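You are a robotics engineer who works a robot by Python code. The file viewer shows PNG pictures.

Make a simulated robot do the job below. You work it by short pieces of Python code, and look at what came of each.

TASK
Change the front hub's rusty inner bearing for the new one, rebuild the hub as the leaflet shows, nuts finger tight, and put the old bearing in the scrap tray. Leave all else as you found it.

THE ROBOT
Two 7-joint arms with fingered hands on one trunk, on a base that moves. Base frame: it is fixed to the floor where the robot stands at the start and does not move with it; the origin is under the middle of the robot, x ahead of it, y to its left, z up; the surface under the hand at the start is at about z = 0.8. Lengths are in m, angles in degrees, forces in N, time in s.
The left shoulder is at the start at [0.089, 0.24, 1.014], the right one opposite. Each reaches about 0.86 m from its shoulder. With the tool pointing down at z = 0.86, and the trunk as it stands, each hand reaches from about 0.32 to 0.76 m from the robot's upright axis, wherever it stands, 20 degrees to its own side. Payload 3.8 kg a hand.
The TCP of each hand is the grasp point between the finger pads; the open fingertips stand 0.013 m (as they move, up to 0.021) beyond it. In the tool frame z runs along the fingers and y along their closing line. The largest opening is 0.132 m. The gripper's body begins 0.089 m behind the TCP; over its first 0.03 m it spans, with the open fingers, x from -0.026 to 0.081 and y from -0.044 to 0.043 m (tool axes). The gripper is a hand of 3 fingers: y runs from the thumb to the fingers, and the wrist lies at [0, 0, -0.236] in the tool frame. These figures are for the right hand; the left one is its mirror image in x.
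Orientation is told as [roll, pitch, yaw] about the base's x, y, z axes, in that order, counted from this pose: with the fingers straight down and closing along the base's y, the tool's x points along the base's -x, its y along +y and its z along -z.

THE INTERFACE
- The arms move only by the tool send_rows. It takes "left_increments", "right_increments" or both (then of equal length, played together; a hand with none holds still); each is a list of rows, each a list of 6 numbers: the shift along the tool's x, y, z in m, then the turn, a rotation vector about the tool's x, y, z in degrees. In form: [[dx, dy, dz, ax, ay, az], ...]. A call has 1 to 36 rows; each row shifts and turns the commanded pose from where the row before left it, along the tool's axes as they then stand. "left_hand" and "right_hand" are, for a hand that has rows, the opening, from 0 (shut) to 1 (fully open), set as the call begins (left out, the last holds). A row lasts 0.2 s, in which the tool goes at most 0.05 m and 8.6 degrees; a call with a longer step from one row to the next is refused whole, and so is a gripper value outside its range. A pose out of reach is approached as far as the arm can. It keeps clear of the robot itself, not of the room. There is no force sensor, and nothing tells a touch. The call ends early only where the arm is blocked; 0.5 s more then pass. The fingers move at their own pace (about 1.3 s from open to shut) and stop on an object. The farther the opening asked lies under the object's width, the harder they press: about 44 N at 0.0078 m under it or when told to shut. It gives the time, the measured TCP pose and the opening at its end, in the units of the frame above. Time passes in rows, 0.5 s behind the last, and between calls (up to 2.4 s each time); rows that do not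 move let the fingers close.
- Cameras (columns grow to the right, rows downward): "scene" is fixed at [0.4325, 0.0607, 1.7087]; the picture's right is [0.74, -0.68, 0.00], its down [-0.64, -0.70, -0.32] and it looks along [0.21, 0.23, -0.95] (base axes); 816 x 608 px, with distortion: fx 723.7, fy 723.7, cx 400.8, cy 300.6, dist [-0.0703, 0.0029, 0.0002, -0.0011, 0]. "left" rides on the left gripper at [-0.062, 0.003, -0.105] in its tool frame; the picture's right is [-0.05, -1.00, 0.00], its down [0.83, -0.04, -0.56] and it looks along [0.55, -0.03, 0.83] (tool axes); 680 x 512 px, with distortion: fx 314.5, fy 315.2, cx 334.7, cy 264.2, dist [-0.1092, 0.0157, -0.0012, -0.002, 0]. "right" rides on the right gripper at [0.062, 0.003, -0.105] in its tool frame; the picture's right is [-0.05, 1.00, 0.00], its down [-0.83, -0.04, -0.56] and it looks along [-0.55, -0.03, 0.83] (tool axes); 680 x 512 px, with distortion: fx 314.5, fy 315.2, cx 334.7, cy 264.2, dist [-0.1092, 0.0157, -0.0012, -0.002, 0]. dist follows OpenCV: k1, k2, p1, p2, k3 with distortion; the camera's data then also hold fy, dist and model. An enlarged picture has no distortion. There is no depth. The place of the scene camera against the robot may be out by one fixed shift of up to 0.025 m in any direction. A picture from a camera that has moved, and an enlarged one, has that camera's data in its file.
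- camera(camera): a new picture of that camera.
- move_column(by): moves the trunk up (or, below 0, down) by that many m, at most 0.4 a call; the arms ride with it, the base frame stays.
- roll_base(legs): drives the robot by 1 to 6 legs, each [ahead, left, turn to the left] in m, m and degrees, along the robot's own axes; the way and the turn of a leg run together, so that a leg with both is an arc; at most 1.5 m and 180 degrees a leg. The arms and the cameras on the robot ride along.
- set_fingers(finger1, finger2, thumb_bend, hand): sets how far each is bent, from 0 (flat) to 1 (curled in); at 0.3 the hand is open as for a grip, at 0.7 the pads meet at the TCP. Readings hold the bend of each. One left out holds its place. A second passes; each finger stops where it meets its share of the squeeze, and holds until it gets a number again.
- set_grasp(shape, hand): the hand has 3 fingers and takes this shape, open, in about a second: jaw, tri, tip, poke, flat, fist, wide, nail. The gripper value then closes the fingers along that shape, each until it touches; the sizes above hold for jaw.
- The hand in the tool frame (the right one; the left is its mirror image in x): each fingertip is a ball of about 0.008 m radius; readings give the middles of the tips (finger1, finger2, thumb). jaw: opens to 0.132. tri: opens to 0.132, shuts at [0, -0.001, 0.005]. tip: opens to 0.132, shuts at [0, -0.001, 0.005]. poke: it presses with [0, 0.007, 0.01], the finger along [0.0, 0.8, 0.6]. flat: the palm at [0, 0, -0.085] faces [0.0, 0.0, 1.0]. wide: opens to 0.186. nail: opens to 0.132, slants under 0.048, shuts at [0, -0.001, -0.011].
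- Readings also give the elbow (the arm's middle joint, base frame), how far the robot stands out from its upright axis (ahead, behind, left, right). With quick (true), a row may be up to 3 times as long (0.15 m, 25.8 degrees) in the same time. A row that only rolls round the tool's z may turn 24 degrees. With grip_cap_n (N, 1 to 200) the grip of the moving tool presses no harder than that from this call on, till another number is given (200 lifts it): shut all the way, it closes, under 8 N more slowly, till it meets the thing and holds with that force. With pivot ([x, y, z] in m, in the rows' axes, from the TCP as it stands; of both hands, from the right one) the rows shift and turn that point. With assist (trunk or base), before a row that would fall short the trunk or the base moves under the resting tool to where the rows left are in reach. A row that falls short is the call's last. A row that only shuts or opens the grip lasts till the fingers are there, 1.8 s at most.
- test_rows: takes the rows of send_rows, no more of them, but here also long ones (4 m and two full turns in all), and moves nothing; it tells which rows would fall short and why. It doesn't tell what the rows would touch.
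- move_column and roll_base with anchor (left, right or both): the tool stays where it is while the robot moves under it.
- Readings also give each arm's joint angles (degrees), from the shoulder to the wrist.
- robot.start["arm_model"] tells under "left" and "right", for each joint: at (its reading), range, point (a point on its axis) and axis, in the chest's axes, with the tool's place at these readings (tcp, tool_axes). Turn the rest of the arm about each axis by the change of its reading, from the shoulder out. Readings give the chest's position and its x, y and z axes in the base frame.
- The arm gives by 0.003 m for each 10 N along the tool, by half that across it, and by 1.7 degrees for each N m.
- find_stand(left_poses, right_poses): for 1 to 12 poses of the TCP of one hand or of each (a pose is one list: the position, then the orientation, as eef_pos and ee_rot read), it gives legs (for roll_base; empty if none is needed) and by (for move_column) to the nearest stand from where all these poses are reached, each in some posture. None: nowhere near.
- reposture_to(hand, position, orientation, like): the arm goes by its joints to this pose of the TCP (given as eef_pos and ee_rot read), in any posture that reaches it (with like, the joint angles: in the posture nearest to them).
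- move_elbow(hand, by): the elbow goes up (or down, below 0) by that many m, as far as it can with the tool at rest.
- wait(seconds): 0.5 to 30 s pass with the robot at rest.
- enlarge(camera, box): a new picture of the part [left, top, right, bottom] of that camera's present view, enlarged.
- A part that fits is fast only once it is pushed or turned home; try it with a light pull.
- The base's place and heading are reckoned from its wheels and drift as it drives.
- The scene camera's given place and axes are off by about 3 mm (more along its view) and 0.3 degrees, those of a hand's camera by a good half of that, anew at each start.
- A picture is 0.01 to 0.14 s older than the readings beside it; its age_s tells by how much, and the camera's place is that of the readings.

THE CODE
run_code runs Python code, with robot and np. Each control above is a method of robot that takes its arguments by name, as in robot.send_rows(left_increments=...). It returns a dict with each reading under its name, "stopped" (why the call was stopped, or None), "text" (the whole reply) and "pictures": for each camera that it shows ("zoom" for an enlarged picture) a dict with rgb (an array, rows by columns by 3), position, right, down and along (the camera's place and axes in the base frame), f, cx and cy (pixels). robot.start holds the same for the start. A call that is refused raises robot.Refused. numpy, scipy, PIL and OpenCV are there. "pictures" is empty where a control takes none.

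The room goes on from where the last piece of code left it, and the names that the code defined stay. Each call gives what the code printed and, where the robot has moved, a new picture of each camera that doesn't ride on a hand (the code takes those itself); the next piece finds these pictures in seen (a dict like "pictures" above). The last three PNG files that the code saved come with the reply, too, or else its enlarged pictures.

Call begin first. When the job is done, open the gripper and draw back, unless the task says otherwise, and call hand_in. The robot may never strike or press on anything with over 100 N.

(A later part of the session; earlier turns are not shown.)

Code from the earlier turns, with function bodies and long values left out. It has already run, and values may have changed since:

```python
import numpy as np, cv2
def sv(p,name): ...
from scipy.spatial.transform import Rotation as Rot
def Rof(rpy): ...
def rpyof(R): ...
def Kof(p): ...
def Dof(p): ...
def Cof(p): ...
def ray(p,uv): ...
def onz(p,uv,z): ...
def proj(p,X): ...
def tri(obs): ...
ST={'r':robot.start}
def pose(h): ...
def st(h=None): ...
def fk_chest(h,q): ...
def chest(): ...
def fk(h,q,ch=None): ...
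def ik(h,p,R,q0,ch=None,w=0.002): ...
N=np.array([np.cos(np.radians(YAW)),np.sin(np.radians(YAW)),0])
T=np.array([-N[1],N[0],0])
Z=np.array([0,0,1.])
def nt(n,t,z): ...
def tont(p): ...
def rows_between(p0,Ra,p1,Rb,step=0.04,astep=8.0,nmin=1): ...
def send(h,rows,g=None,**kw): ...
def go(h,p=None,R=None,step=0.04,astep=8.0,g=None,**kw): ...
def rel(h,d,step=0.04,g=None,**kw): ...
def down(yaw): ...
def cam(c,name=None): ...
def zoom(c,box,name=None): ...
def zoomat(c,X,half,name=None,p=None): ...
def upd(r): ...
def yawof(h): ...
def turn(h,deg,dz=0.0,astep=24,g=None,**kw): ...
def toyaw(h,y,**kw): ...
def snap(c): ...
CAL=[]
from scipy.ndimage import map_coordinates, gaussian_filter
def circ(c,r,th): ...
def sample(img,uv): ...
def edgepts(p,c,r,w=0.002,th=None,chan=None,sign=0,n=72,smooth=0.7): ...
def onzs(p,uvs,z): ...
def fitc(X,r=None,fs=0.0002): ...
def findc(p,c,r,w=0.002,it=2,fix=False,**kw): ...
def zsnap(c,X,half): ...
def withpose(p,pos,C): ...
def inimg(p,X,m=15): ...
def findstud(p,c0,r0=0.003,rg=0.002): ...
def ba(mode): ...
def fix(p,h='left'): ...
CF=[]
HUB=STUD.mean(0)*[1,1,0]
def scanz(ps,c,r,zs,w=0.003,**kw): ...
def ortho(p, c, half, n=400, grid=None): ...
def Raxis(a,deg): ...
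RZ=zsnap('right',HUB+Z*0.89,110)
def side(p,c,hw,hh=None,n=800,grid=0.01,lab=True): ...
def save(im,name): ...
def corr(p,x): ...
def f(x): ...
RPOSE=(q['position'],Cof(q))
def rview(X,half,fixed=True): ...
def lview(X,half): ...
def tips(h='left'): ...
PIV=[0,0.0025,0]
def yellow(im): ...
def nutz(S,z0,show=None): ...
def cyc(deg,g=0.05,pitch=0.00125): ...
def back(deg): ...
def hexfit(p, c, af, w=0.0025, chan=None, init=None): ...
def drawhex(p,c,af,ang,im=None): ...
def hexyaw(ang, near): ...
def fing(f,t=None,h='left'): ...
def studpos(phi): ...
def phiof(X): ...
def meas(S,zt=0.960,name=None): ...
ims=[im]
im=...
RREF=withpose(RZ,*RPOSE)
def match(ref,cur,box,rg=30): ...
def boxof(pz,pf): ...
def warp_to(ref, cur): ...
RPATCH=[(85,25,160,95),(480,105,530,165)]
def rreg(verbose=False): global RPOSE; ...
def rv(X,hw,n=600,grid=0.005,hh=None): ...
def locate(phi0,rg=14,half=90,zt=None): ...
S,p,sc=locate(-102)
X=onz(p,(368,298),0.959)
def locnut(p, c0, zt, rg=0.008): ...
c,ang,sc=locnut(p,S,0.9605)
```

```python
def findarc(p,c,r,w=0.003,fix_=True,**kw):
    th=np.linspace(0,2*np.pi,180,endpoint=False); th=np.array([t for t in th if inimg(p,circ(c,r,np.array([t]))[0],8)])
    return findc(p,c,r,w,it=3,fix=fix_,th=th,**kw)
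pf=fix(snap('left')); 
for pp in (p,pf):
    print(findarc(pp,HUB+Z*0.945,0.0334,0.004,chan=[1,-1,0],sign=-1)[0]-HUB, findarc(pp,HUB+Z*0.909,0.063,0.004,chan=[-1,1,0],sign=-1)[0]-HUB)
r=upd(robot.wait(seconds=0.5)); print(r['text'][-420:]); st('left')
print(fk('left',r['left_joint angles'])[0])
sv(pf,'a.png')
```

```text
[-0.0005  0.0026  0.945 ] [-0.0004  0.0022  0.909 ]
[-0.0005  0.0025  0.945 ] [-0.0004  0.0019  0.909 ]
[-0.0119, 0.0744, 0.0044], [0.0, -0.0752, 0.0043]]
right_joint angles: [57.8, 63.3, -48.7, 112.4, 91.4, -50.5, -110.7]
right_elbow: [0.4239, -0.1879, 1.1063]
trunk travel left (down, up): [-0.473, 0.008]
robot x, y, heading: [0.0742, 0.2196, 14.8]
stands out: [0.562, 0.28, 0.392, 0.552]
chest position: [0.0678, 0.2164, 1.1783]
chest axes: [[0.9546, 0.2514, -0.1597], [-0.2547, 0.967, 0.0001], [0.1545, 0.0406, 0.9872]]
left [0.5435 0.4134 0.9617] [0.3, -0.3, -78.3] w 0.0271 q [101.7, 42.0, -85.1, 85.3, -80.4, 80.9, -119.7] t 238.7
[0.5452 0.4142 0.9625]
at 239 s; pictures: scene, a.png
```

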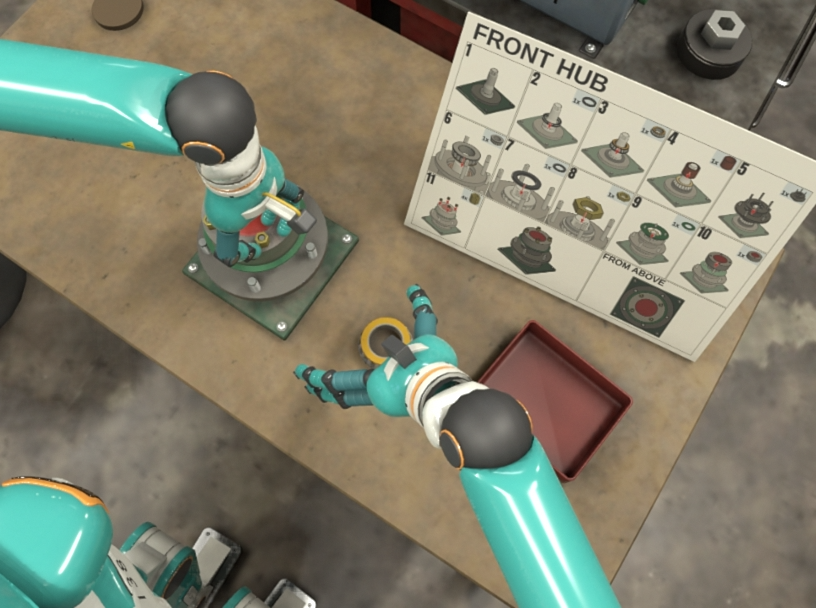

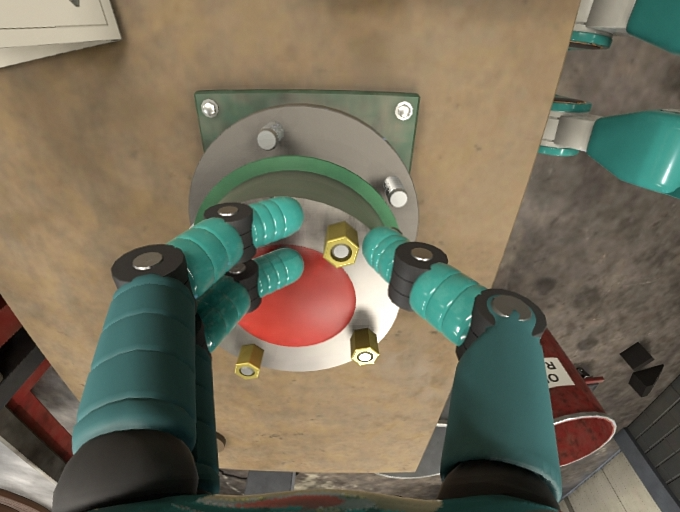

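```python
def rawpose(h):
    r=ST['r']; return np.array(r[h+'_eef_pos']),Rof(r[h+'_ee_rot'])
CMD={h:list(rawpose(h)) for h in('left','right')}; FILT={'left':0.25,'right':0.25}
def pose(h): return CMD[h][0].copy(),CMD[h][1].copy()
def resync(h): CMD[h]=list(rawpose(h))
def dev(h='left'): return rawpose(h)[0]-CMD[h][0]
def send(h,rows,g=None,free=True,**kw):
    for i in range(0,len(rows),36):
        rr=[[float(v) for v in x] for x in rows[i:i+36]]; a={h+'_increments':rr}
        if g is not None: a[h+'_hand']=float(g)
        r=upd(robot.send_rows(**a,**kw))
        piv=np.array(kw.get('pivot',[0,0,0]),float); p,R=CMD[h]; p=p+R@piv
        for x in rr: p=p+R@np.array(x[:3]); R=R@Rot.from_rotvec(np.radians(x[3:])).as_matrix()
        CMD[h]=[p-R@piv,R]
        if r.get('stopped') or 'short' in r['text']: resync(h); ST['bad']=True; break
        pr,Rr=rawpose(h); moved=np.abs(np.array(rr)).max()>0
        if free and moved and np.linalg.norm(pr-CMD[h][0])<0.003:
            al=FILT[h]; CMD[h][0]+=al*(pr-CMD[h][0]); CMD[h][1]=R@Rot.from_rotvec(al*Rot.from_matrix(R.T@Rr).as_rotvec()).as_matrix()
    return r
def yawof(h):
    y=rpyof(CMD[h][1])[2]; ref=ST['r'][h+'_joint angles'][6]+55
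    return y+360*np.round((ref-y)/360) if h=='left' else y
def nuttop(S,z0):
    c=np.r_[S[:2],z0-0.005]; im=rv(c,0.016,320,None,0.016); m=yellow(im)
    col=m[:,140:180].mean(1)>0.6; zs=np.linspace(c[2]+0.016,c[2]-0.016,320)
    i=np.where(np.convolve(col,np.ones(15),'full')[14:]>=12)[0]; i=i[col[i]]
    return (zs[i[0]]-0.0003 if len(i) else np.nan),im
GF=0.708
def align(S,zt,near,dz=0.001,name=None):
    p=lview(np.r_[S[:2],zt],70); c,ang,sc=locnut(p,S,zt); y=hexyaw(ang,near)
    if name: save(drawhex(p,c,0.013,ang),name)
    if sc<0.4: raise Exception('nut not found %s'%sc)
    toyaw('left',y,pivot=PIV); R=down(y); go('left',np.r_[c[:2],zt+dz]-R[:,1]*0.0025,R,step=0.01)
    return c,y
def unscrew_cycle(S,zt,ymax=205):
    S,y=align(S,zt,-92); fing(GF); w0=ST['r']['left_grip_width']; deg=ymax-y
    turn('left',deg,dz=0.00125*deg/360,astep=20,pivot=PIV,free=False); w1=ST['r']['left_grip_width']; d=dev()
    fing(0.61); turn('left',-92-yawof('left'),pivot=PIV)
    p=lview(np.r_[S[:2],zt],70); S,ang,sc=locnut(p,S,zt+0.0008,rg=0.01); z,im=nuttop(S,zt+0.001)
    print('deg %.0f w %.4f %.4f top %.4f phi %.1f slip %.0f'%(deg,w0,w1,z,phiof(S),(ymax+90-ang+30)%60-30),d)
    return S,z,im
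fing(0.61); S=c; zt=0.9605; ims=[]
for k in range(3):
    S,zt,im=unscrew_cycle(S,zt); ims.append(im)
save(np.hstack(ims),'a.png')
```

```text
deg 294 w 0.0075 0.0069 top 0.9605 phi -108.3 slip 8 [-0.0003  0.0015 -0.0008]
deg 308 w 0.0076 0.0060 top 0.9612 phi -105.7 slip 8 [-0.0006  0.0004 -0.0017]
deg 308 w 0.0068 0.0053 top 0.9629 phi -105.4 slip 1 [-0.0007 -0.0005  0.0002]
at 276 s; pictures: scene, a.png
```

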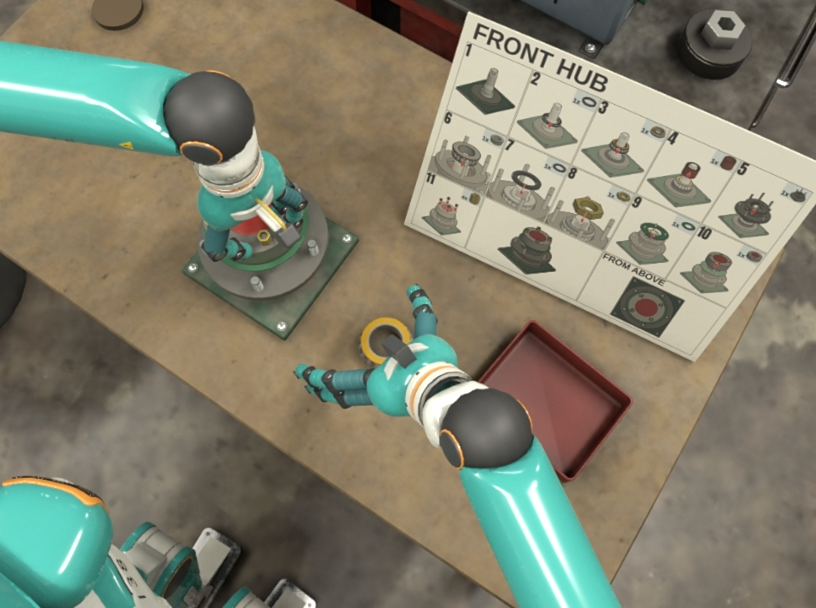

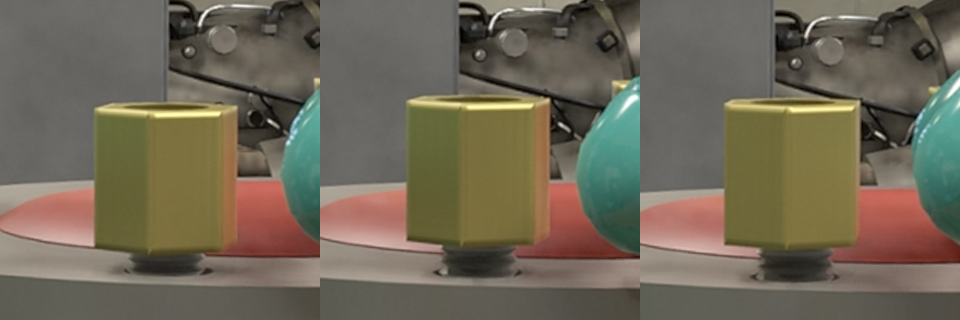

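```python
def yellow(im):
    f=im.astype(float)+1; return (f[...,2]<0.8*f[...,1])&(f[...,1]-f[...,2]>22)&(f[...,1]>0.78*f[...,0])&(f[...,1]<1.08*f[...,0])
def nuttop(S,z0):
    c=np.r_[S[:2],z0-0.005]; im=rv(c,0.016,320,None,0.016); m=yellow(im)
    prof=m[40:280].mean(0); xs=np.where(prof>0.35)[0]; xs=xs[abs(xs-160)<95]; xc=int(np.median(xs))
    col=(m[:,xc-55:xc-35].mean(1)>0.5)|(m[:,xc+35:xc+55].mean(1)>0.5); zs=np.linspace(c[2]+0.016,c[2]-0.016,320)
    i=np.where(np.convolve(col,np.ones(40),'full')[39:]>=30)[0]; i=i[col[i]]
    return (zs[i[0]]-0.0003 if len(i) else np.nan),im
zt,im=nuttop(S,0.963); print(zt); ims=[im]; GF=0.715
for k in range(3):
    S,zt,im=unscrew_cycle(S,zt); ims.append(im)
save(np.hstack(ims),'a.png')
```

```text
0.9631670846394984
deg 300 w 0.0046 0.0062 top 0.9630 phi -105.3 slip 2 [0.0002 0.0014 0.0007]
deg 302 w 0.0048 0.0023 top 0.9631 phi -105.4 slip 0 [-0.0002 -0.0008  0.0014]
deg 302 w 0.0047 0.0055 top 0.9632 phi -105.8 slip 3 [-0.0012  0.0019  0.0004]
at 307 s; pictures: scene, a.png
```

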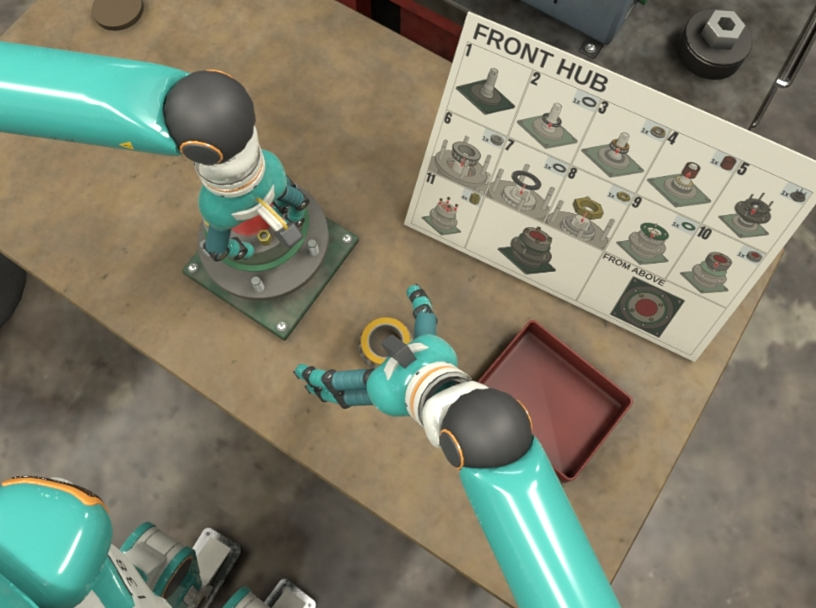

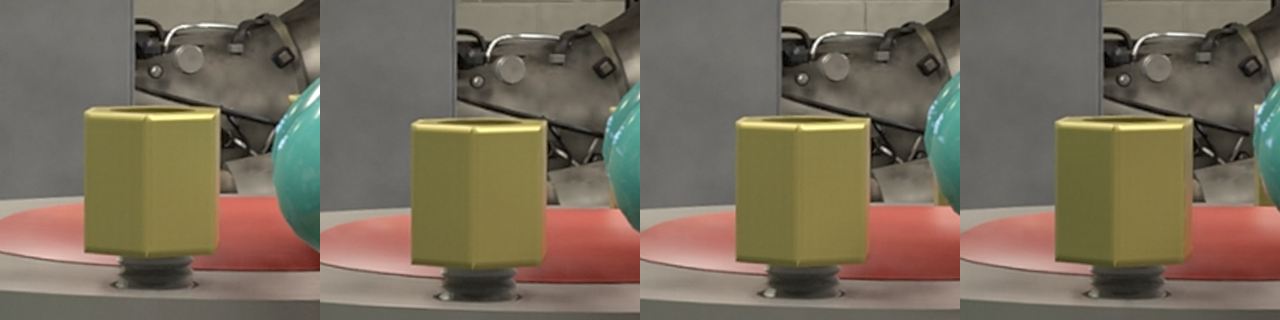

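```python
S,y=align(S,0.9631,-92,dz=0.0005); fing(0.703); tips(); a=rv(S,0.025,500)
rel('left',Z*0.004,step=0.001,free=False); print(dev()); tips(); b=rv(S,0.025,500)
save(np.hstack([a,b]),'a.png'); sv(lview(S,60),'b.png')
```

```text
w 0.0062 [0.7, 0.7, 0.7] [[-0.0122, 0.0086, 0.0045], [0.0124, 0.0073, 0.0057], [-0.0001, -0.0103, 0.0034]]
[0.     0.0011 0.0003]
w 0.0029 [0.71, 0.71, 0.71] [[-0.0124, 0.0074, 0.0039], [0.0125, 0.0058, 0.0037], [-0.0003, -0.0072, 0.0038]]
at 310 s; pictures: scene, a.png, b.png
```

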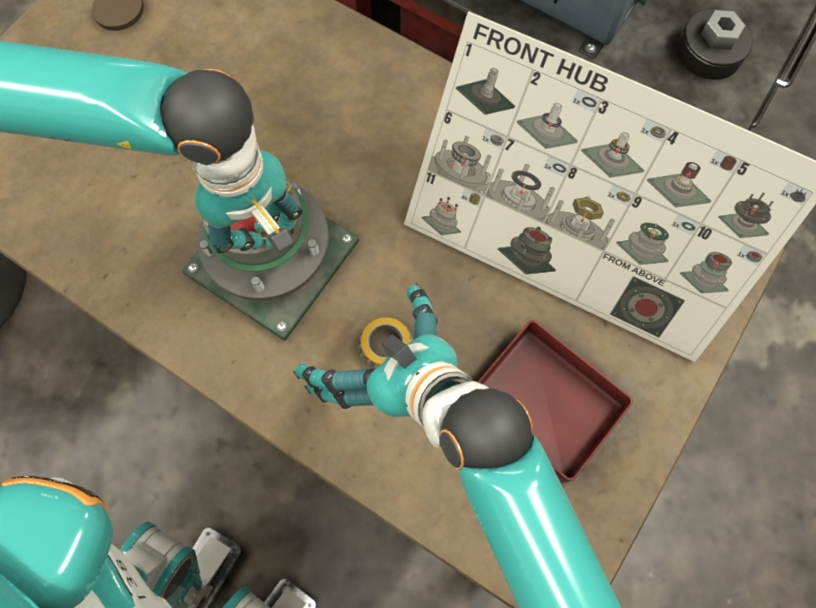

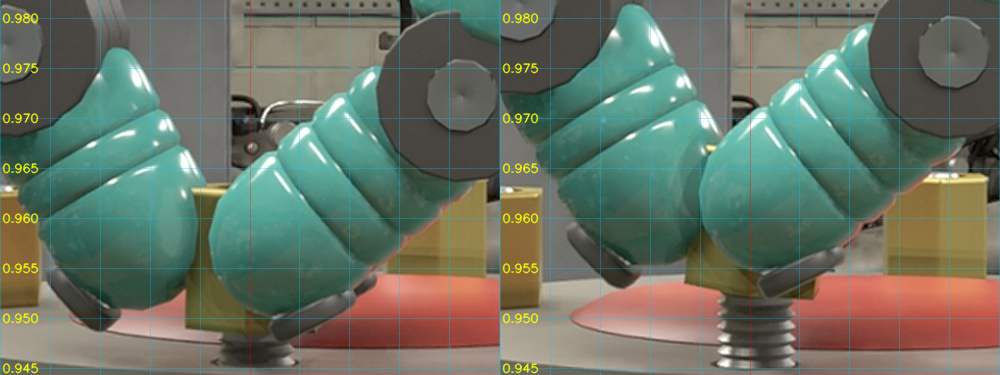

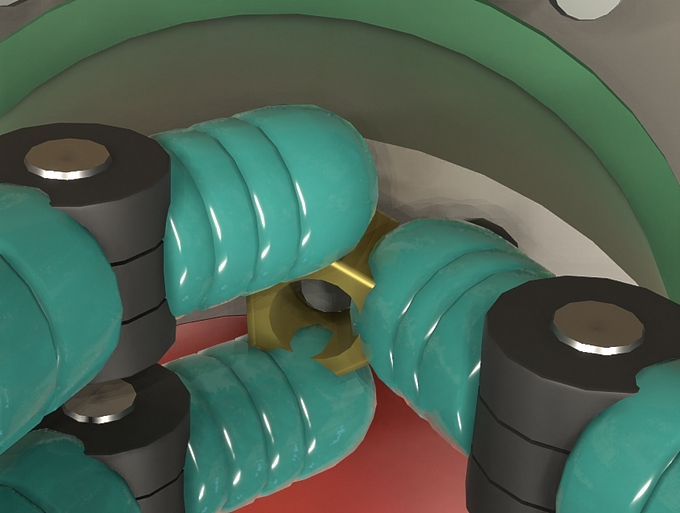

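```python
ims=[];ls=[]
for b in (0.695,0.688):
    fing(b); upd(robot.wait(seconds=1)); tips(); ims.append(rv(S,0.025,500)); ls.append(cv2.resize(lview(S,60)['rgb'],(500,375)))
save(np.vstack([np.hstack(ims),np.hstack(ls)]),'a.png')
```

```text
w 0.0079 [0.69, 0.69, 0.68] [[-0.0116, 0.0087, 0.0054], [0.0115, 0.0094, 0.0047], [0.0003, -0.0112, 0.0043]]
w 0.0118 [0.68, 0.68, 0.68] [[-0.0119, 0.0118, 0.0052], [0.0119, 0.012, 0.005], [0.0005, -0.013, 0.0049]]
at 314 s; pictures: scene, a.png
```

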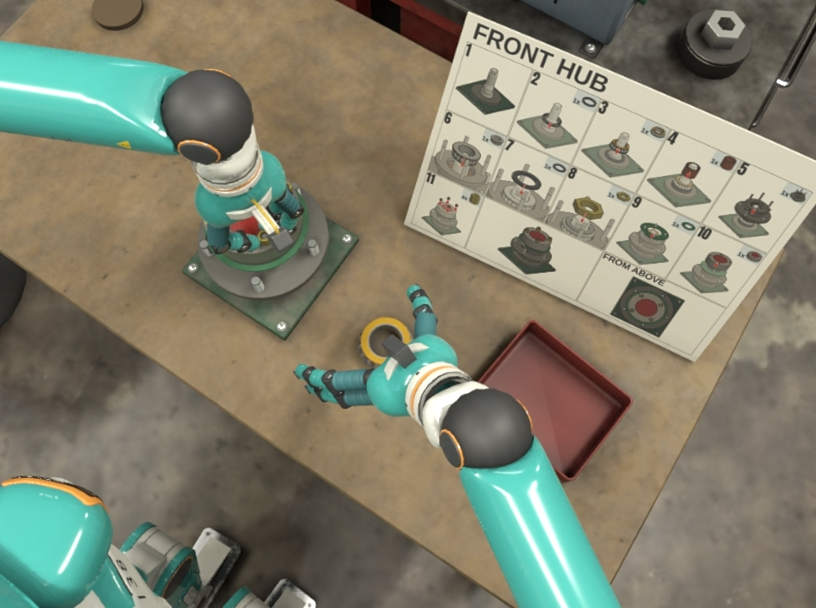

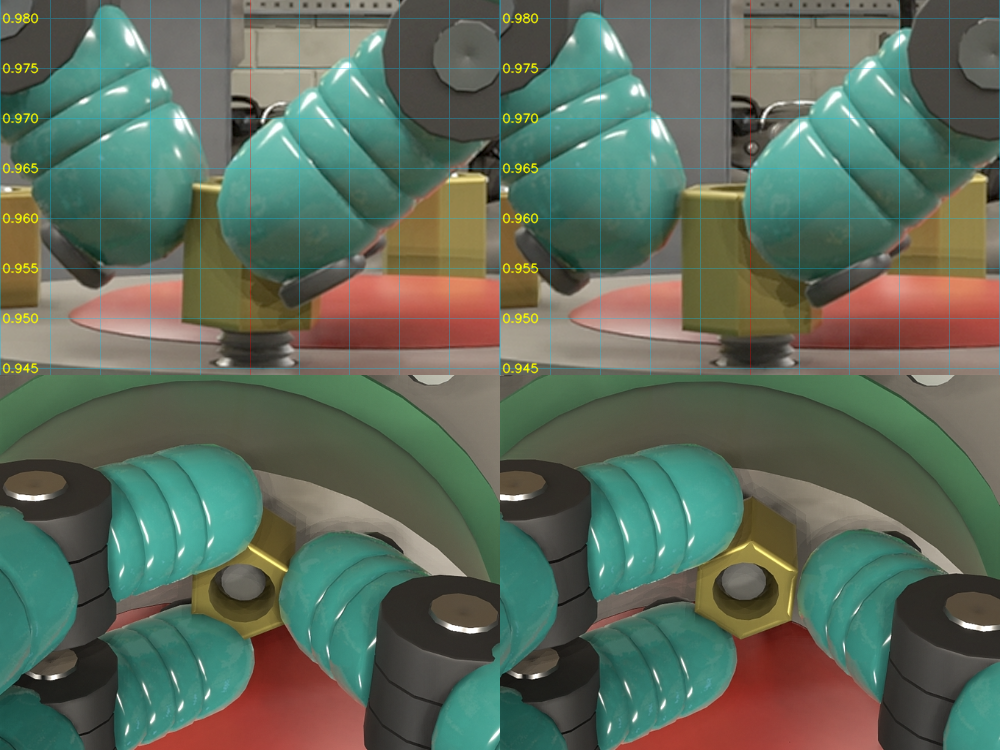

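```python
fing(0.62); S,y=align(S,0.9631,-92,dz=0.0005); fing(0.695); tips(); ims=[rv(S+Z*0.005,0.025,500)]; ls=[cv2.resize(lview(S,60)['rgb'],(500,375))]
for k in range(2):
    rel('left',Z*0.004,step=0.001,free=False); print(dev()); tips(); ims.append(rv(S+Z*0.005,0.025,500)); ls.append(cv2.resize(lview(S,60)['rgb'],(500,375)))
save(np.vstack([np.hstack(ims),np.hstack(ls)]),'a.png')
```

```text
w 0.0091 [0.69, 0.7, 0.68] [[-0.0119, 0.0101, 0.0051], [0.0113, 0.0085, 0.0046], [-0.0012, -0.0103, 0.0028]]
[-0.0003  0.0004 -0.0014]
w 0.0091 [0.68, 0.7, 0.68] [[-0.0124, 0.0101, 0.0057], [0.0123, 0.0072, 0.0039], [0.0009, -0.0097, 0.0027]]
[ 0.0001 -0.0001 -0.0003]
w 0.009 [0.68, 0.7, 0.68] [[-0.0124, 0.0101, 0.0057], [0.0123, 0.0072, 0.0039], [0.0009, -0.0097, 0.0027]]
at 320 s; pictures: scene, a.png
```

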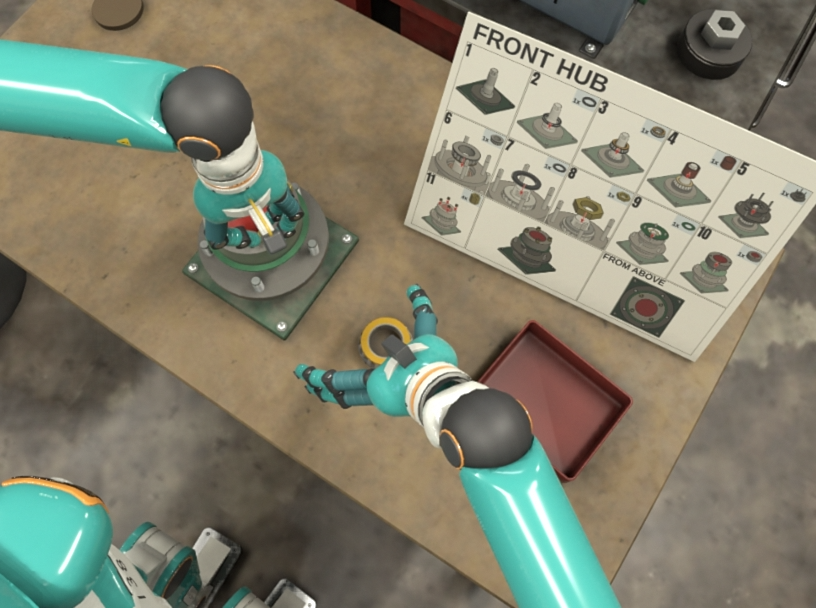

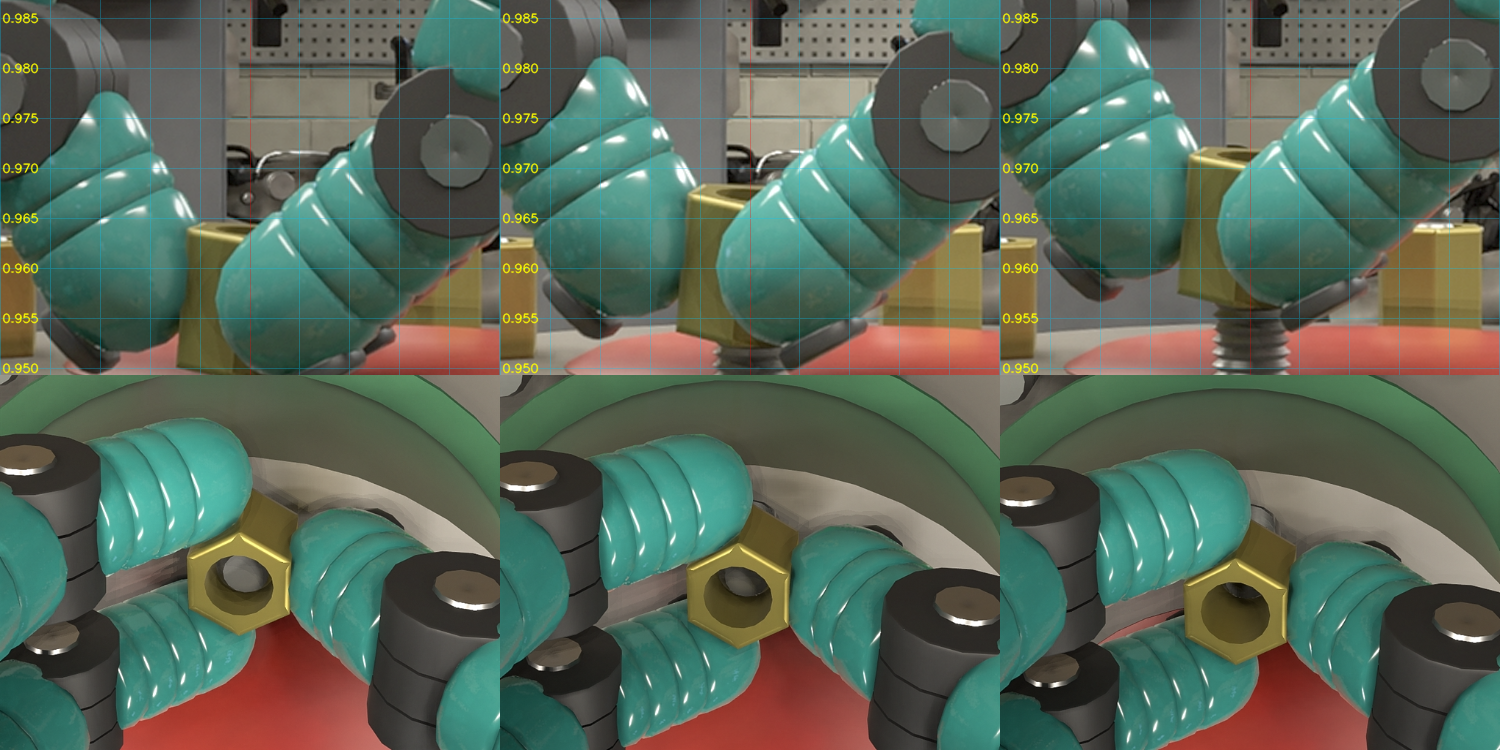

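```python
ims=[];ls=[]
rel('left',Z*0.005,step=0.001,free=False)
for k in range(2):
    tips(); ims.append(rv(S+Z*0.01,0.025,500)); ls.append(cv2.resize(lview(S+Z*0.013,60)['rgb'],(500,375))); upd(robot.wait(seconds=4))
save(np.vstack([np.hstack(ims),np.hstack(ls)]),'a.png')
```

```text
w 0.009 [0.68, 0.7, 0.68] [[-0.0124, 0.0101, 0.0057], [0.0123, 0.0072, 0.0039], [0.0009, -0.0097, 0.0027]]
w 0.009 [0.68, 0.7, 0.68] [[-0.0124, 0.0101, 0.0057], [0.0123, 0.0072, 0.0039], [0.0009, -0.0097, 0.0027]]
at 330 s; pictures: scene, a.png
```

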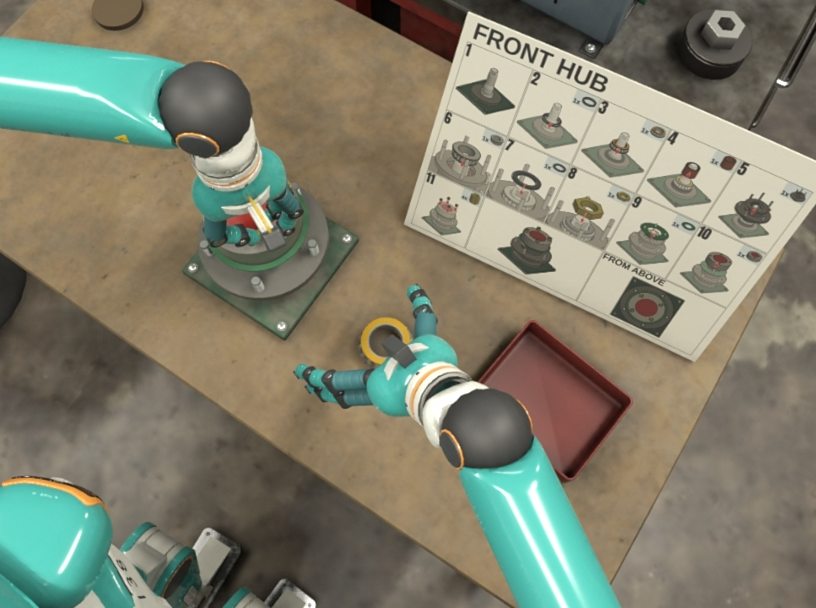

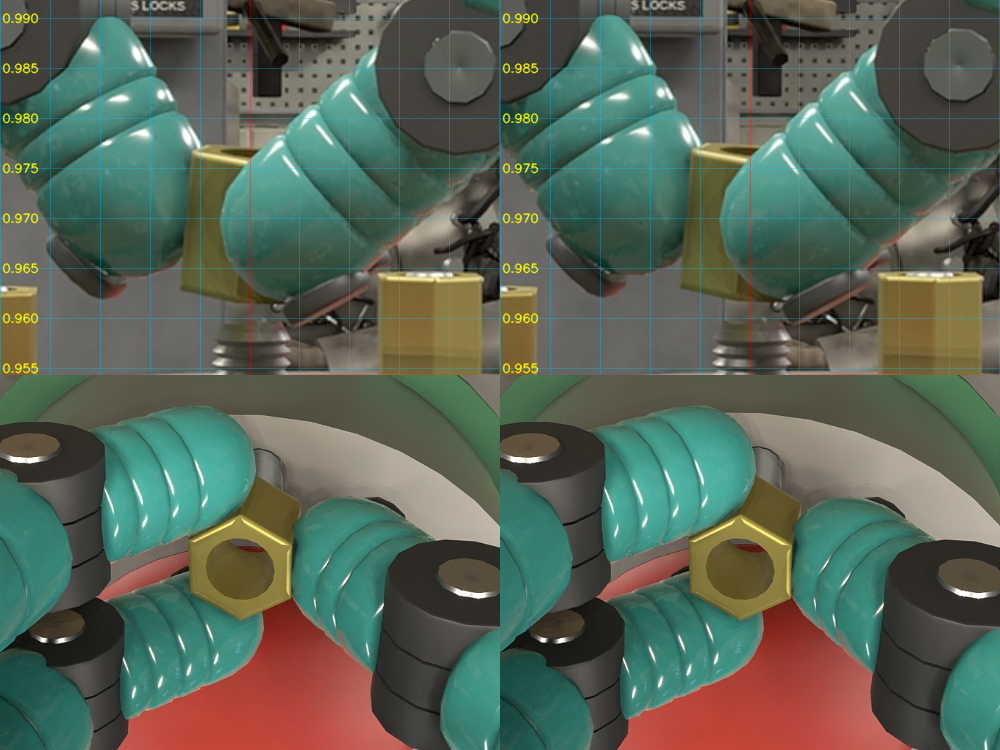

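```python
def hp(im):
    g=cv2.cvtColor(im,cv2.COLOR_RGB2GRAY).astype(np.float32); return cv2.GaussianBlur(g,(0,0),1.5)-cv2.GaussianBlur(g,(0,0),8)
def sweep(pa,pb,c,half,zs):
    out=[]
    for z in zs:
        a=hp(ortho(pa,np.r_[c[:2],z],half,160)); b=hp(ortho(pb,np.r_[c[:2],z],half,160)); out.append(float((a*b).sum()/np.sqrt((a*a).sum()*(b*b).sum())))
    return zs[int(np.argmax(out))],max(out)
zs=np.arange(0.785,0.815,0.0005)
CALF=[fix(p) for p in CAL]
for c in (nt(0.65,0.47,0.8),nt(0.51,0.30,0.8),nt(0.65,0.52,0.8),nt(0.52,0.42,0.8),nt(0.80,0.33,0.8),nt(0.60,0.45,0.8)):
    ps=[p for p in CF+CALF if all(inimg(p,c+d,5) for d in (nt(.025,.025,0),nt(-.025,.025,0),nt(.025,-.025,0),nt(-.025,-.025,0)))]
    res=[]
    for i in range(len(ps)):
        for j in range(i):
            if np.linalg.norm(ps[i]['position']-ps[j]['position'])>0.08:
                z,s=sweep(ps[i],ps[j],c,0.025,zs)
                if s>0.6: res.append((round(z,4),round(s,2)))
    print(tont(c),res)
```

```text
[0.65 0.47 0.8 ] [(np.float64(0.7975), 0.82), (np.float64(0.8), 0.88), (np.float64(0.7985), 0.88), (np.float64(0.8015), 0.87), (np.float64(0.7975), 0.85), (np.float64(0.798), 0.89), (np.float64(0.8), 0.64), (np.float64(0.7975), 0.75), (np.float64(0.798), 0.72), (np.float64(0.797), 0.68), (np.float64(0.7955), 0.76), (np.float64(0.7945), 0.72), (np.float64(0.797), 0.8), (np.float64(0.8), 0.72), (np.float64(0.798), 0.85), (np.float64(0.798), 0.81), (np.float64(0.796), 0.78)]
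[0.51 0.3  0.8 ] [(np.float64(0.7975), 0.82), (np.float64(0.7985), 0.83), (np.float64(0.7975), 0.8), (np.float64(0.7995), 0.73), (np.float64(0.7975), 0.68)]
[0.65 0.52 0.8 ] [(np.float64(0.798), 0.8), (np.float64(0.798), 0.9)]
[0.52 0.42 0.8 ] [(np.float64(0.7985), 0.87), (np.float64(0.7995), 0.82), (np.float64(0.7985), 0.85), (np.float64(0.801), 0.81), (np.float64(0.7975), 0.91), (np.float64(0.7985), 0.81), (np.float64(0.7995), 0.8), (np.float64(0.8015), 0.69), (np.float64(0.8), 0.68), (np.float64(0.809), 0.66)]
[0.8  0.33 0.8 ] [(np.float64(0.798), 0.86), (np.float64(0.797), 0.84), (np.float64(0.797), 0.89), (np.float64(0.7975), 0.84), (np.float64(0.798), 0.78), (np.float64(0.798), 0.79), (np.float64(0.797), 0.73), (np.float64(0.7985), 0.79), (np.float64(0.798), 0.67), (np.float64(0.793), 0.75), (np.float64(0.794), 0.64)]
[0.6  0.45 0.8 ] [(np.float64(0.802), 0.76), (np.float64(0.8035), 0.79), (np.float64(0.7985), 0.82), (np.float64(0.7985), 0.82), (np.float64(0.798), 0.77), (np.float64(0.802), 0.67), (np.float64(0.799), 0.76), (np.float64(0.799), 0.72), (np.float64(0.797), 0.79)]
at 330 s; pictures: none, as the robot has not moved
```

```python
TZ=0.798
NP=[nt(0.505,t,TZ) for t in (0.54,0.49,0.44,0.39)]
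def Rx(d): return Rot.from_euler('x',d,degrees=True).as_matrix()
def Ry(d): return Rot.from_euler('y',d,degrees=True).as_matrix()
rel('left',Z*0.03,step=0.008)
Rp=down(-75)@Rx(-4)
go('left',NP[0]+Z*0.2,down(-75),step=0.02); go('left',NP[0]+Z*0.03,Rp,step=0.02); go('left',NP[0]+Z*0.02,Rp,step=0.005); st('left'); tips()
save(rv(NP[0]+Z*0.012,0.035),'a.png'); sv(lview(NP[0]+Z*0.02,60),'b.png')
```

```text
left [0.3506 0.653  0.8178] [3.8, -0.1, -75.0] w 0.009 q [74.4, 86.2, -91.3, 118.2, -102.4, 57.1, -127.4] t 337.8
w 0.009 [0.68, 0.7, 0.68] [[-0.0117, 0.0108, 0.0058], [0.0123, 0.0072, 0.0039], [0.0009, -0.0097, 0.0027]]
at 338 s; pictures: scene, a.png, b.png
```

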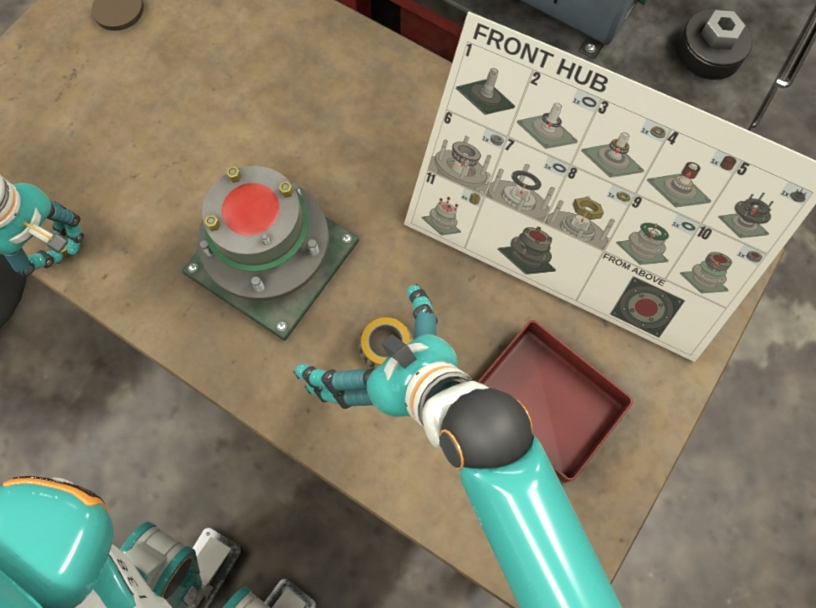

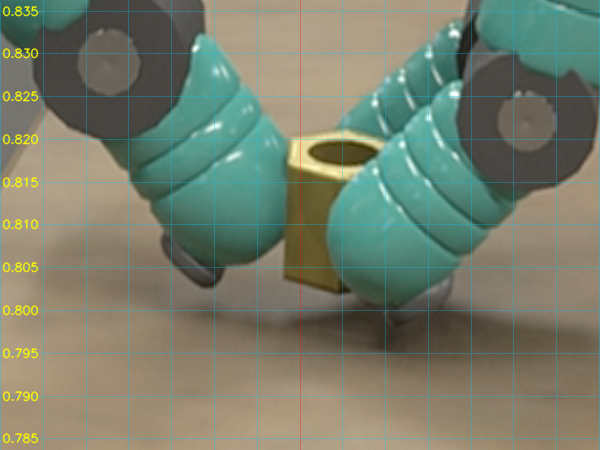

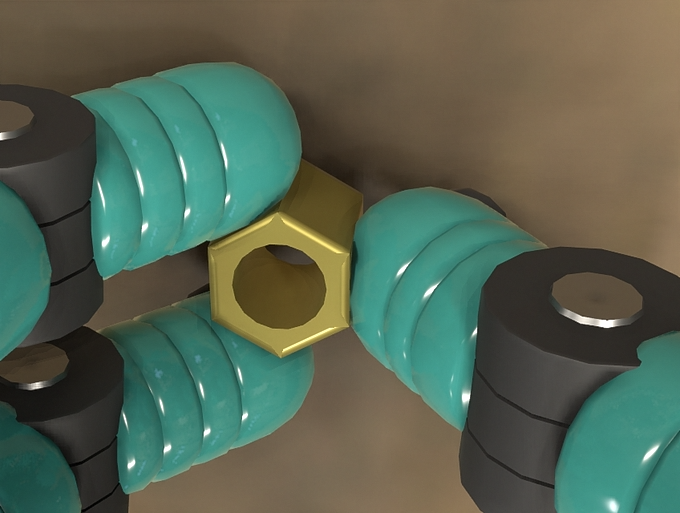

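```python
go('left',NP[0]+Z*0.0145,Rp,step=0.002,free=False); print(dev()); a=rv(NP[0]+Z*0.012,0.035)
fing(0.67); fing(0.63); b=rv(NP[0]+Z*0.012,0.035)
rel('left',Z*0.03,step=0.008); 
save(np.hstack([a,b]),'a.png'); p=lview(NP[0]+Z*0.014,70); c,ang,sc=locnut(p,NP[0],TZ+0.014); print(tont(c),ang,sc); save(drawhex(p,c,0.013,ang),'b.png')
```

```text
[0.0014 0.0015 0.0029]
[0.5105 0.5381 0.812 ] 12.750000000000004 0.55309016
at 343 s; pictures: scene, a.png, b.png
```

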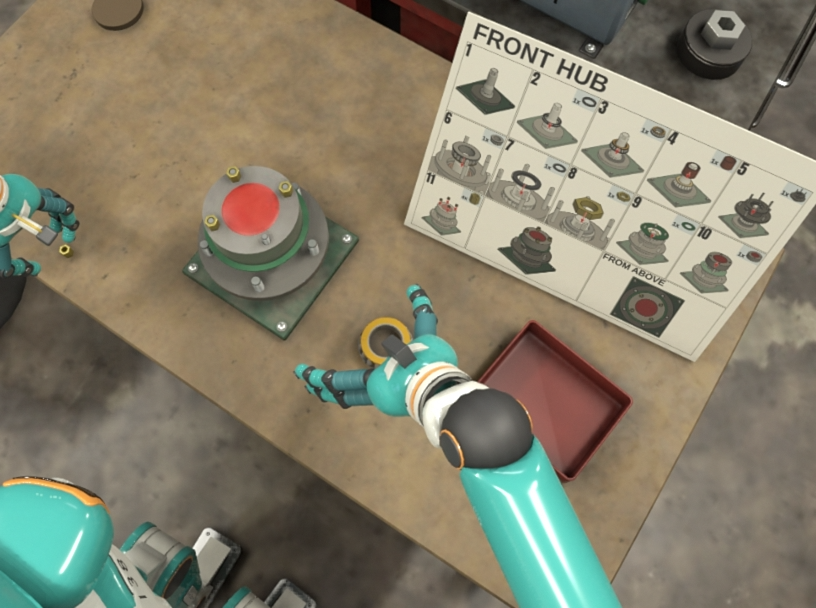

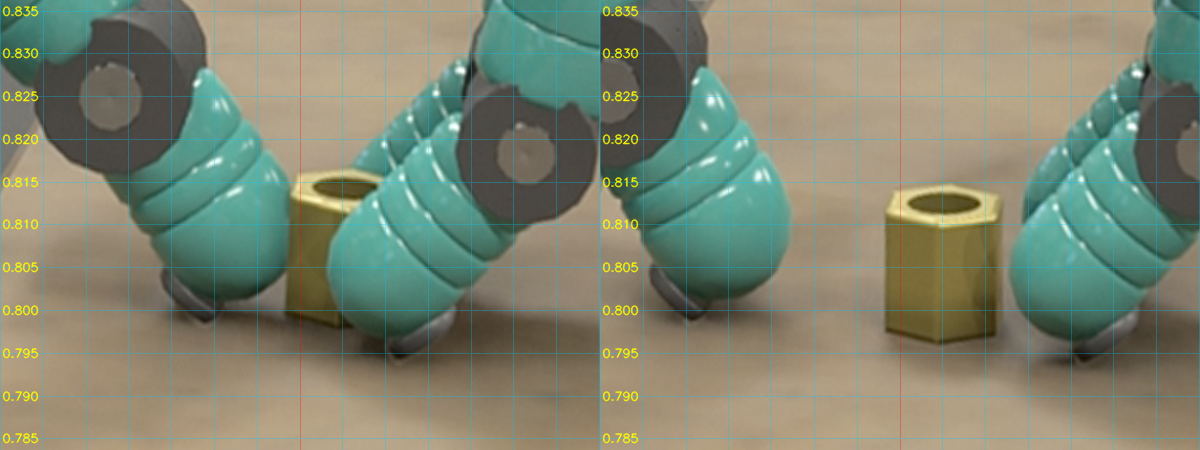

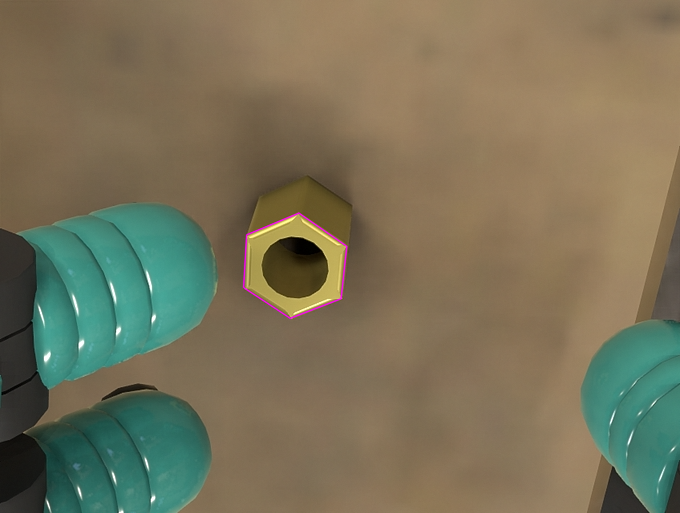

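```python
NUTS=[c]
def over_nut(phi,zt=0.959):
    S=studpos(phi); p0=pose('left')[0]
    if p0[2]<0.985: go('left',np.r_[p0[:2],1.0],down(yawof('left')),step=0.03)
    fing(0.61); toyaw('left',-92); R=down(-92)
    go('left',np.r_[S[:2],0.99]+R[:,0]*0.004,R,step=0.03)
    p=lview(S,90); c,ang,sc=locnut(p,S,zt,rg=0.012); print('found',phiof(c),np.linalg.norm((c-HUB)[:2]),sc)
    go('left',np.r_[c[:2],zt+0.016]-R[:,1]*0.0025,R,step=0.01); return c
S=over_nut(-15.5); zt=0.959; ims=[]
for k in range(5):
    S,z,im=unscrew_cycle(S,zt); ims.append(im)
    zt=z if abs(z-zt-0.0005)<0.0015 else min(zt+0.001,0.9631)
    if zt>0.9628 and k>=3: break
save(np.hstack(ims),'a.png')
```

```text
found -13.345730365240449 0.04634723199251111 0.80606914
deg 294 w 0.0047 0.0125 top 0.9704 phi -15.9 slip -18 [-0.0011  0.0028  0.0016]
deg 283 w 0.0044 0.0029 top 0.9705 phi -14.7 slip 10 [-0.0004  0.0024 -0.0016]
deg 310 w 0.0040 0.0017 top 0.9713 phi -15.5 slip 24 [-0.0008  0.0007  0.0043]
deg 325 w 0.0049 0.0054 top 0.9704 phi -17.5 slip 2 [-0.0001  0.0002  0.0019]
at 395 s; pictures: scene, a.png
```

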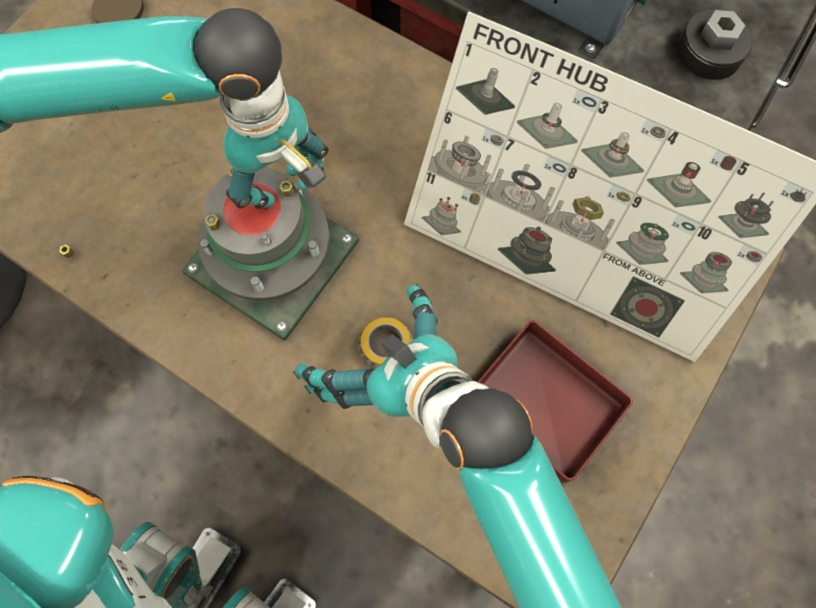

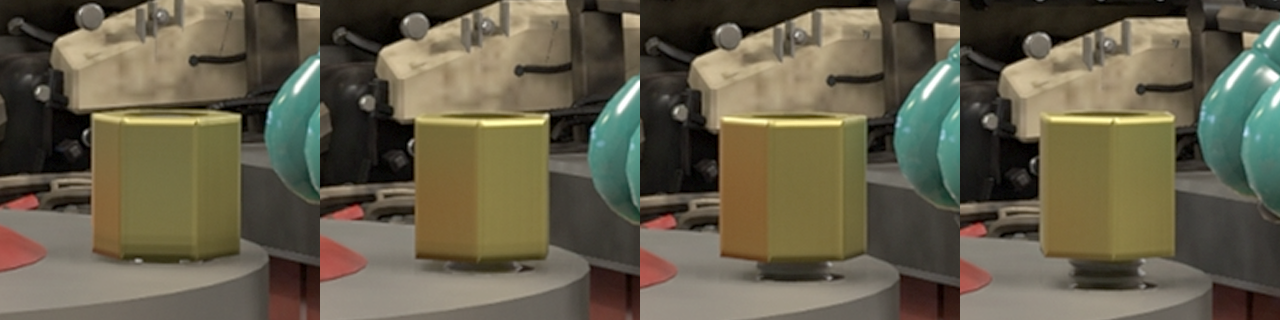

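```python
def yellow(im):
    f=im.astype(float)+1; return (f[...,2]<0.69*f[...,1])&(f[...,1]-f[...,2]>22)&(f[...,1]>0.62*f[...,0])&(f[...,1]<1.08*f[...,0])
def nuttop(S,z0):
    c=np.r_[S[:2],z0-0.005]; im=rv(c,0.016,320,None,0.016); m=yellow(im)
    prof=m[130:230].mean(0); xs=np.where(prof>0.6)[0]; xs=xs[abs(xs-160)<95]
    if len(xs)<20: return np.nan,im
    xc=int(np.median(xs)); col=m[:,xc-25:xc+25].mean(1)>0.5; zs=np.linspace(c[2]+0.016,c[2]-0.016,320)
    i=np.where(np.convolve(col,np.ones(30),'full')[:320]>=25)[0]; i=i[col[i]]
    return (zs[i[-1]]+0.0143 if len(i) else np.nan),im
def unscrew_cycle(S,zt,ymax=205):
    S,y=align(S,zt,-92,dz=max(0.001,0.962-zt)); fing(GF); w0=ST['r']['left_grip_width']; deg=ymax-y
    turn('left',deg,dz=0.00125*deg/360,astep=20,pivot=PIV,free=False); w1=ST['r']['left_grip_width']; d=dev()
    fing(0.61); turn('left',-92-yawof('left'),pivot=PIV)
    p=lview(np.r_[S[:2],zt],70); S,ang,sc=locnut(p,S,zt+0.0008,rg=0.01); z,im=nuttop(S,zt+0.001)
    print('deg %.0f w %.4f %.4f top %.4f phi %.1f slip %.0f'%(deg,w0,w1,z,phiof(S),(ymax+90-ang+30)%60-30),d)
    return S,z,im
print(nuttop(S,0.963)[0])
S,z,im=unscrew_cycle(S,0.9627)
def lift_nut(S):
    S,y=align(S,0.9631,-92,dz=0.0015); fing(0.695); tips()
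    rel('left',Z*0.007,step=0.001,free=False); print(dev()); tips()
    a=rv(S+Z*0.002,0.025,500); b=cv2.resize(lview(S,60)['rgb'],(500,375)); return S,np.hstack([a,b])
S,im2=lift_nut(S); save(im,'a.png'); save(im2,'b.png')
```

```text
0.9621181818181818
deg 302 w 0.0050 0.0051 top 0.9622 phi -17.8 slip 1 [-0.0028  0.0036  0.    ]
w 0.0088 [0.69, 0.69, 0.69] [[-0.012, 0.0105, 0.0052], [0.0116, 0.0094, 0.0062], [0.0001, -0.011, 0.0042]]
[-0.0006  0.0019  0.0012]
w 0.0088 [0.68, 0.7, 0.7] [[-0.0122, 0.0101, 0.0056], [0.0121, 0.0075, 0.0051], [-0.0003, -0.0106, 0.0047]]
at 409 s; pictures: scene, a.png, b.png
```

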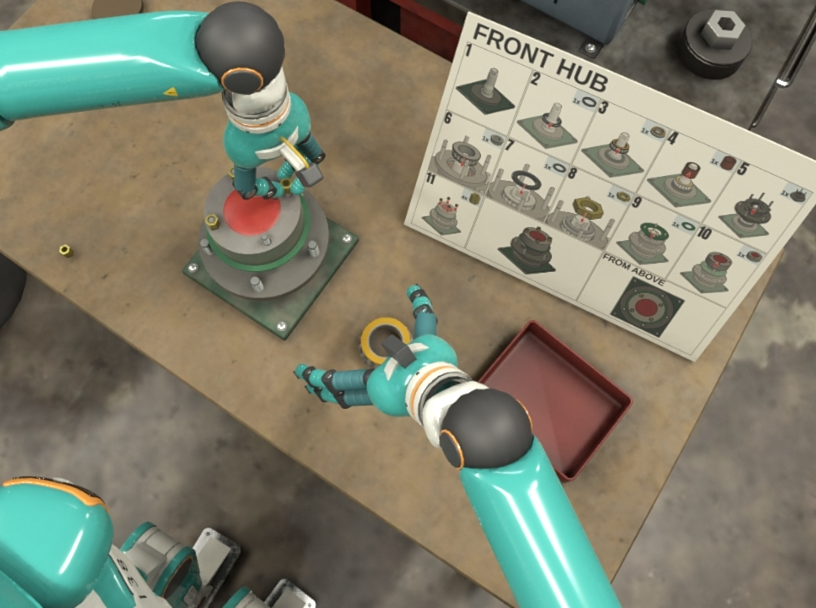

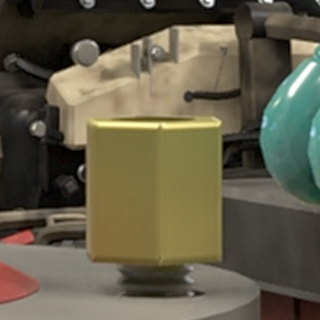

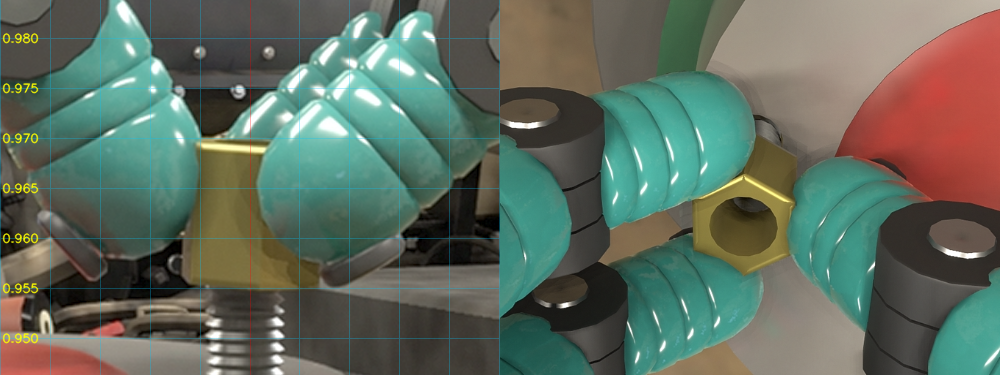

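```python
def place_nut(k,tilt=-2.5):
    rel('left',Z*0.006,step=0.001); rel('left',Z*0.025,step=0.008); print('air',dev())
    Rp=down(-75)@Rx(tilt)
    go('left',NP[k]+Z*0.2,down(-75),step=0.02); go('left',NP[k]+Z*0.03,Rp,step=0.02); go('left',NP[k]+Z*0.02,Rp,step=0.005); print('air',dev()); tips()
    go('left',NP[k]+Z*0.0162,Rp,step=0.002,free=False); print(dev()); a=rv(NP[k]+Z*0.012,0.035,500)
    fing(0.67); fing(0.63); rel('left',Z*0.03,step=0.008)
    p=lview(NP[k]+Z*0.014,70); c,ang,sc=locnut(p,NP[k],TZ+0.014); print(tont(c),ang,sc); NUTS.append(c)
    return np.hstack([a,cv2.resize(drawhex(p,c,0.013,ang),(500,375))])
def unscrew(phi):
    S=over_nut(phi); zt=0.959; ims=[]
    for k in range(5):
        S,z,im=unscrew_cycle(S,zt); ims.append(im)
        zt=z if abs(z-zt-0.0005)<0.0015 else min(zt+0.001,0.9631)
    return S,np.hstack(ims)
ph=phiof(S); save(place_nut(1),'a.png')
S,im=unscrew(ph+90); save(im,'b.png')
```

```text
air [ 0.0003 -0.      0.0003]
air [ 0.0001  0.0007 -0.0002]
w 0.0087 [0.69, 0.69, 0.69] [[-0.0127, 0.0107, 0.0051], [0.0115, 0.0101, 0.0054], [0.0008, -0.0113, 0.0037]]
[-0.0015  0.0007  0.001 ]
[0.5075 0.4905 0.812 ] 29.812499999999996 0.030482247
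found 73.81782077377913 0.048413297754960734 0.8136653
deg 295 w 0.0051 0.0045 top 0.9602 phi 68.1 slip -14 [-0.0017  0.0037  0.0005]
deg 285 w 0.0048 0.0036 top 0.9600 phi 67.6 slip 19 [0.0009 0.0015 0.0004]
deg 318 w 0.0022 0.0023 top 0.9616 phi 69.2 slip -27 [-0.001   0.0039  0.0001]
deg 274 w 0.0049 0.0057 top 0.9622 phi 69.3 slip 3 [-0.0004  0.0013  0.0009]
deg 303 w 0.0048 0.0052 top 0.9624 phi 68.6 slip 4 [ 0.0001  0.0008 -0.0006]
at 479 s; pictures: scene, a.png, b.png
```

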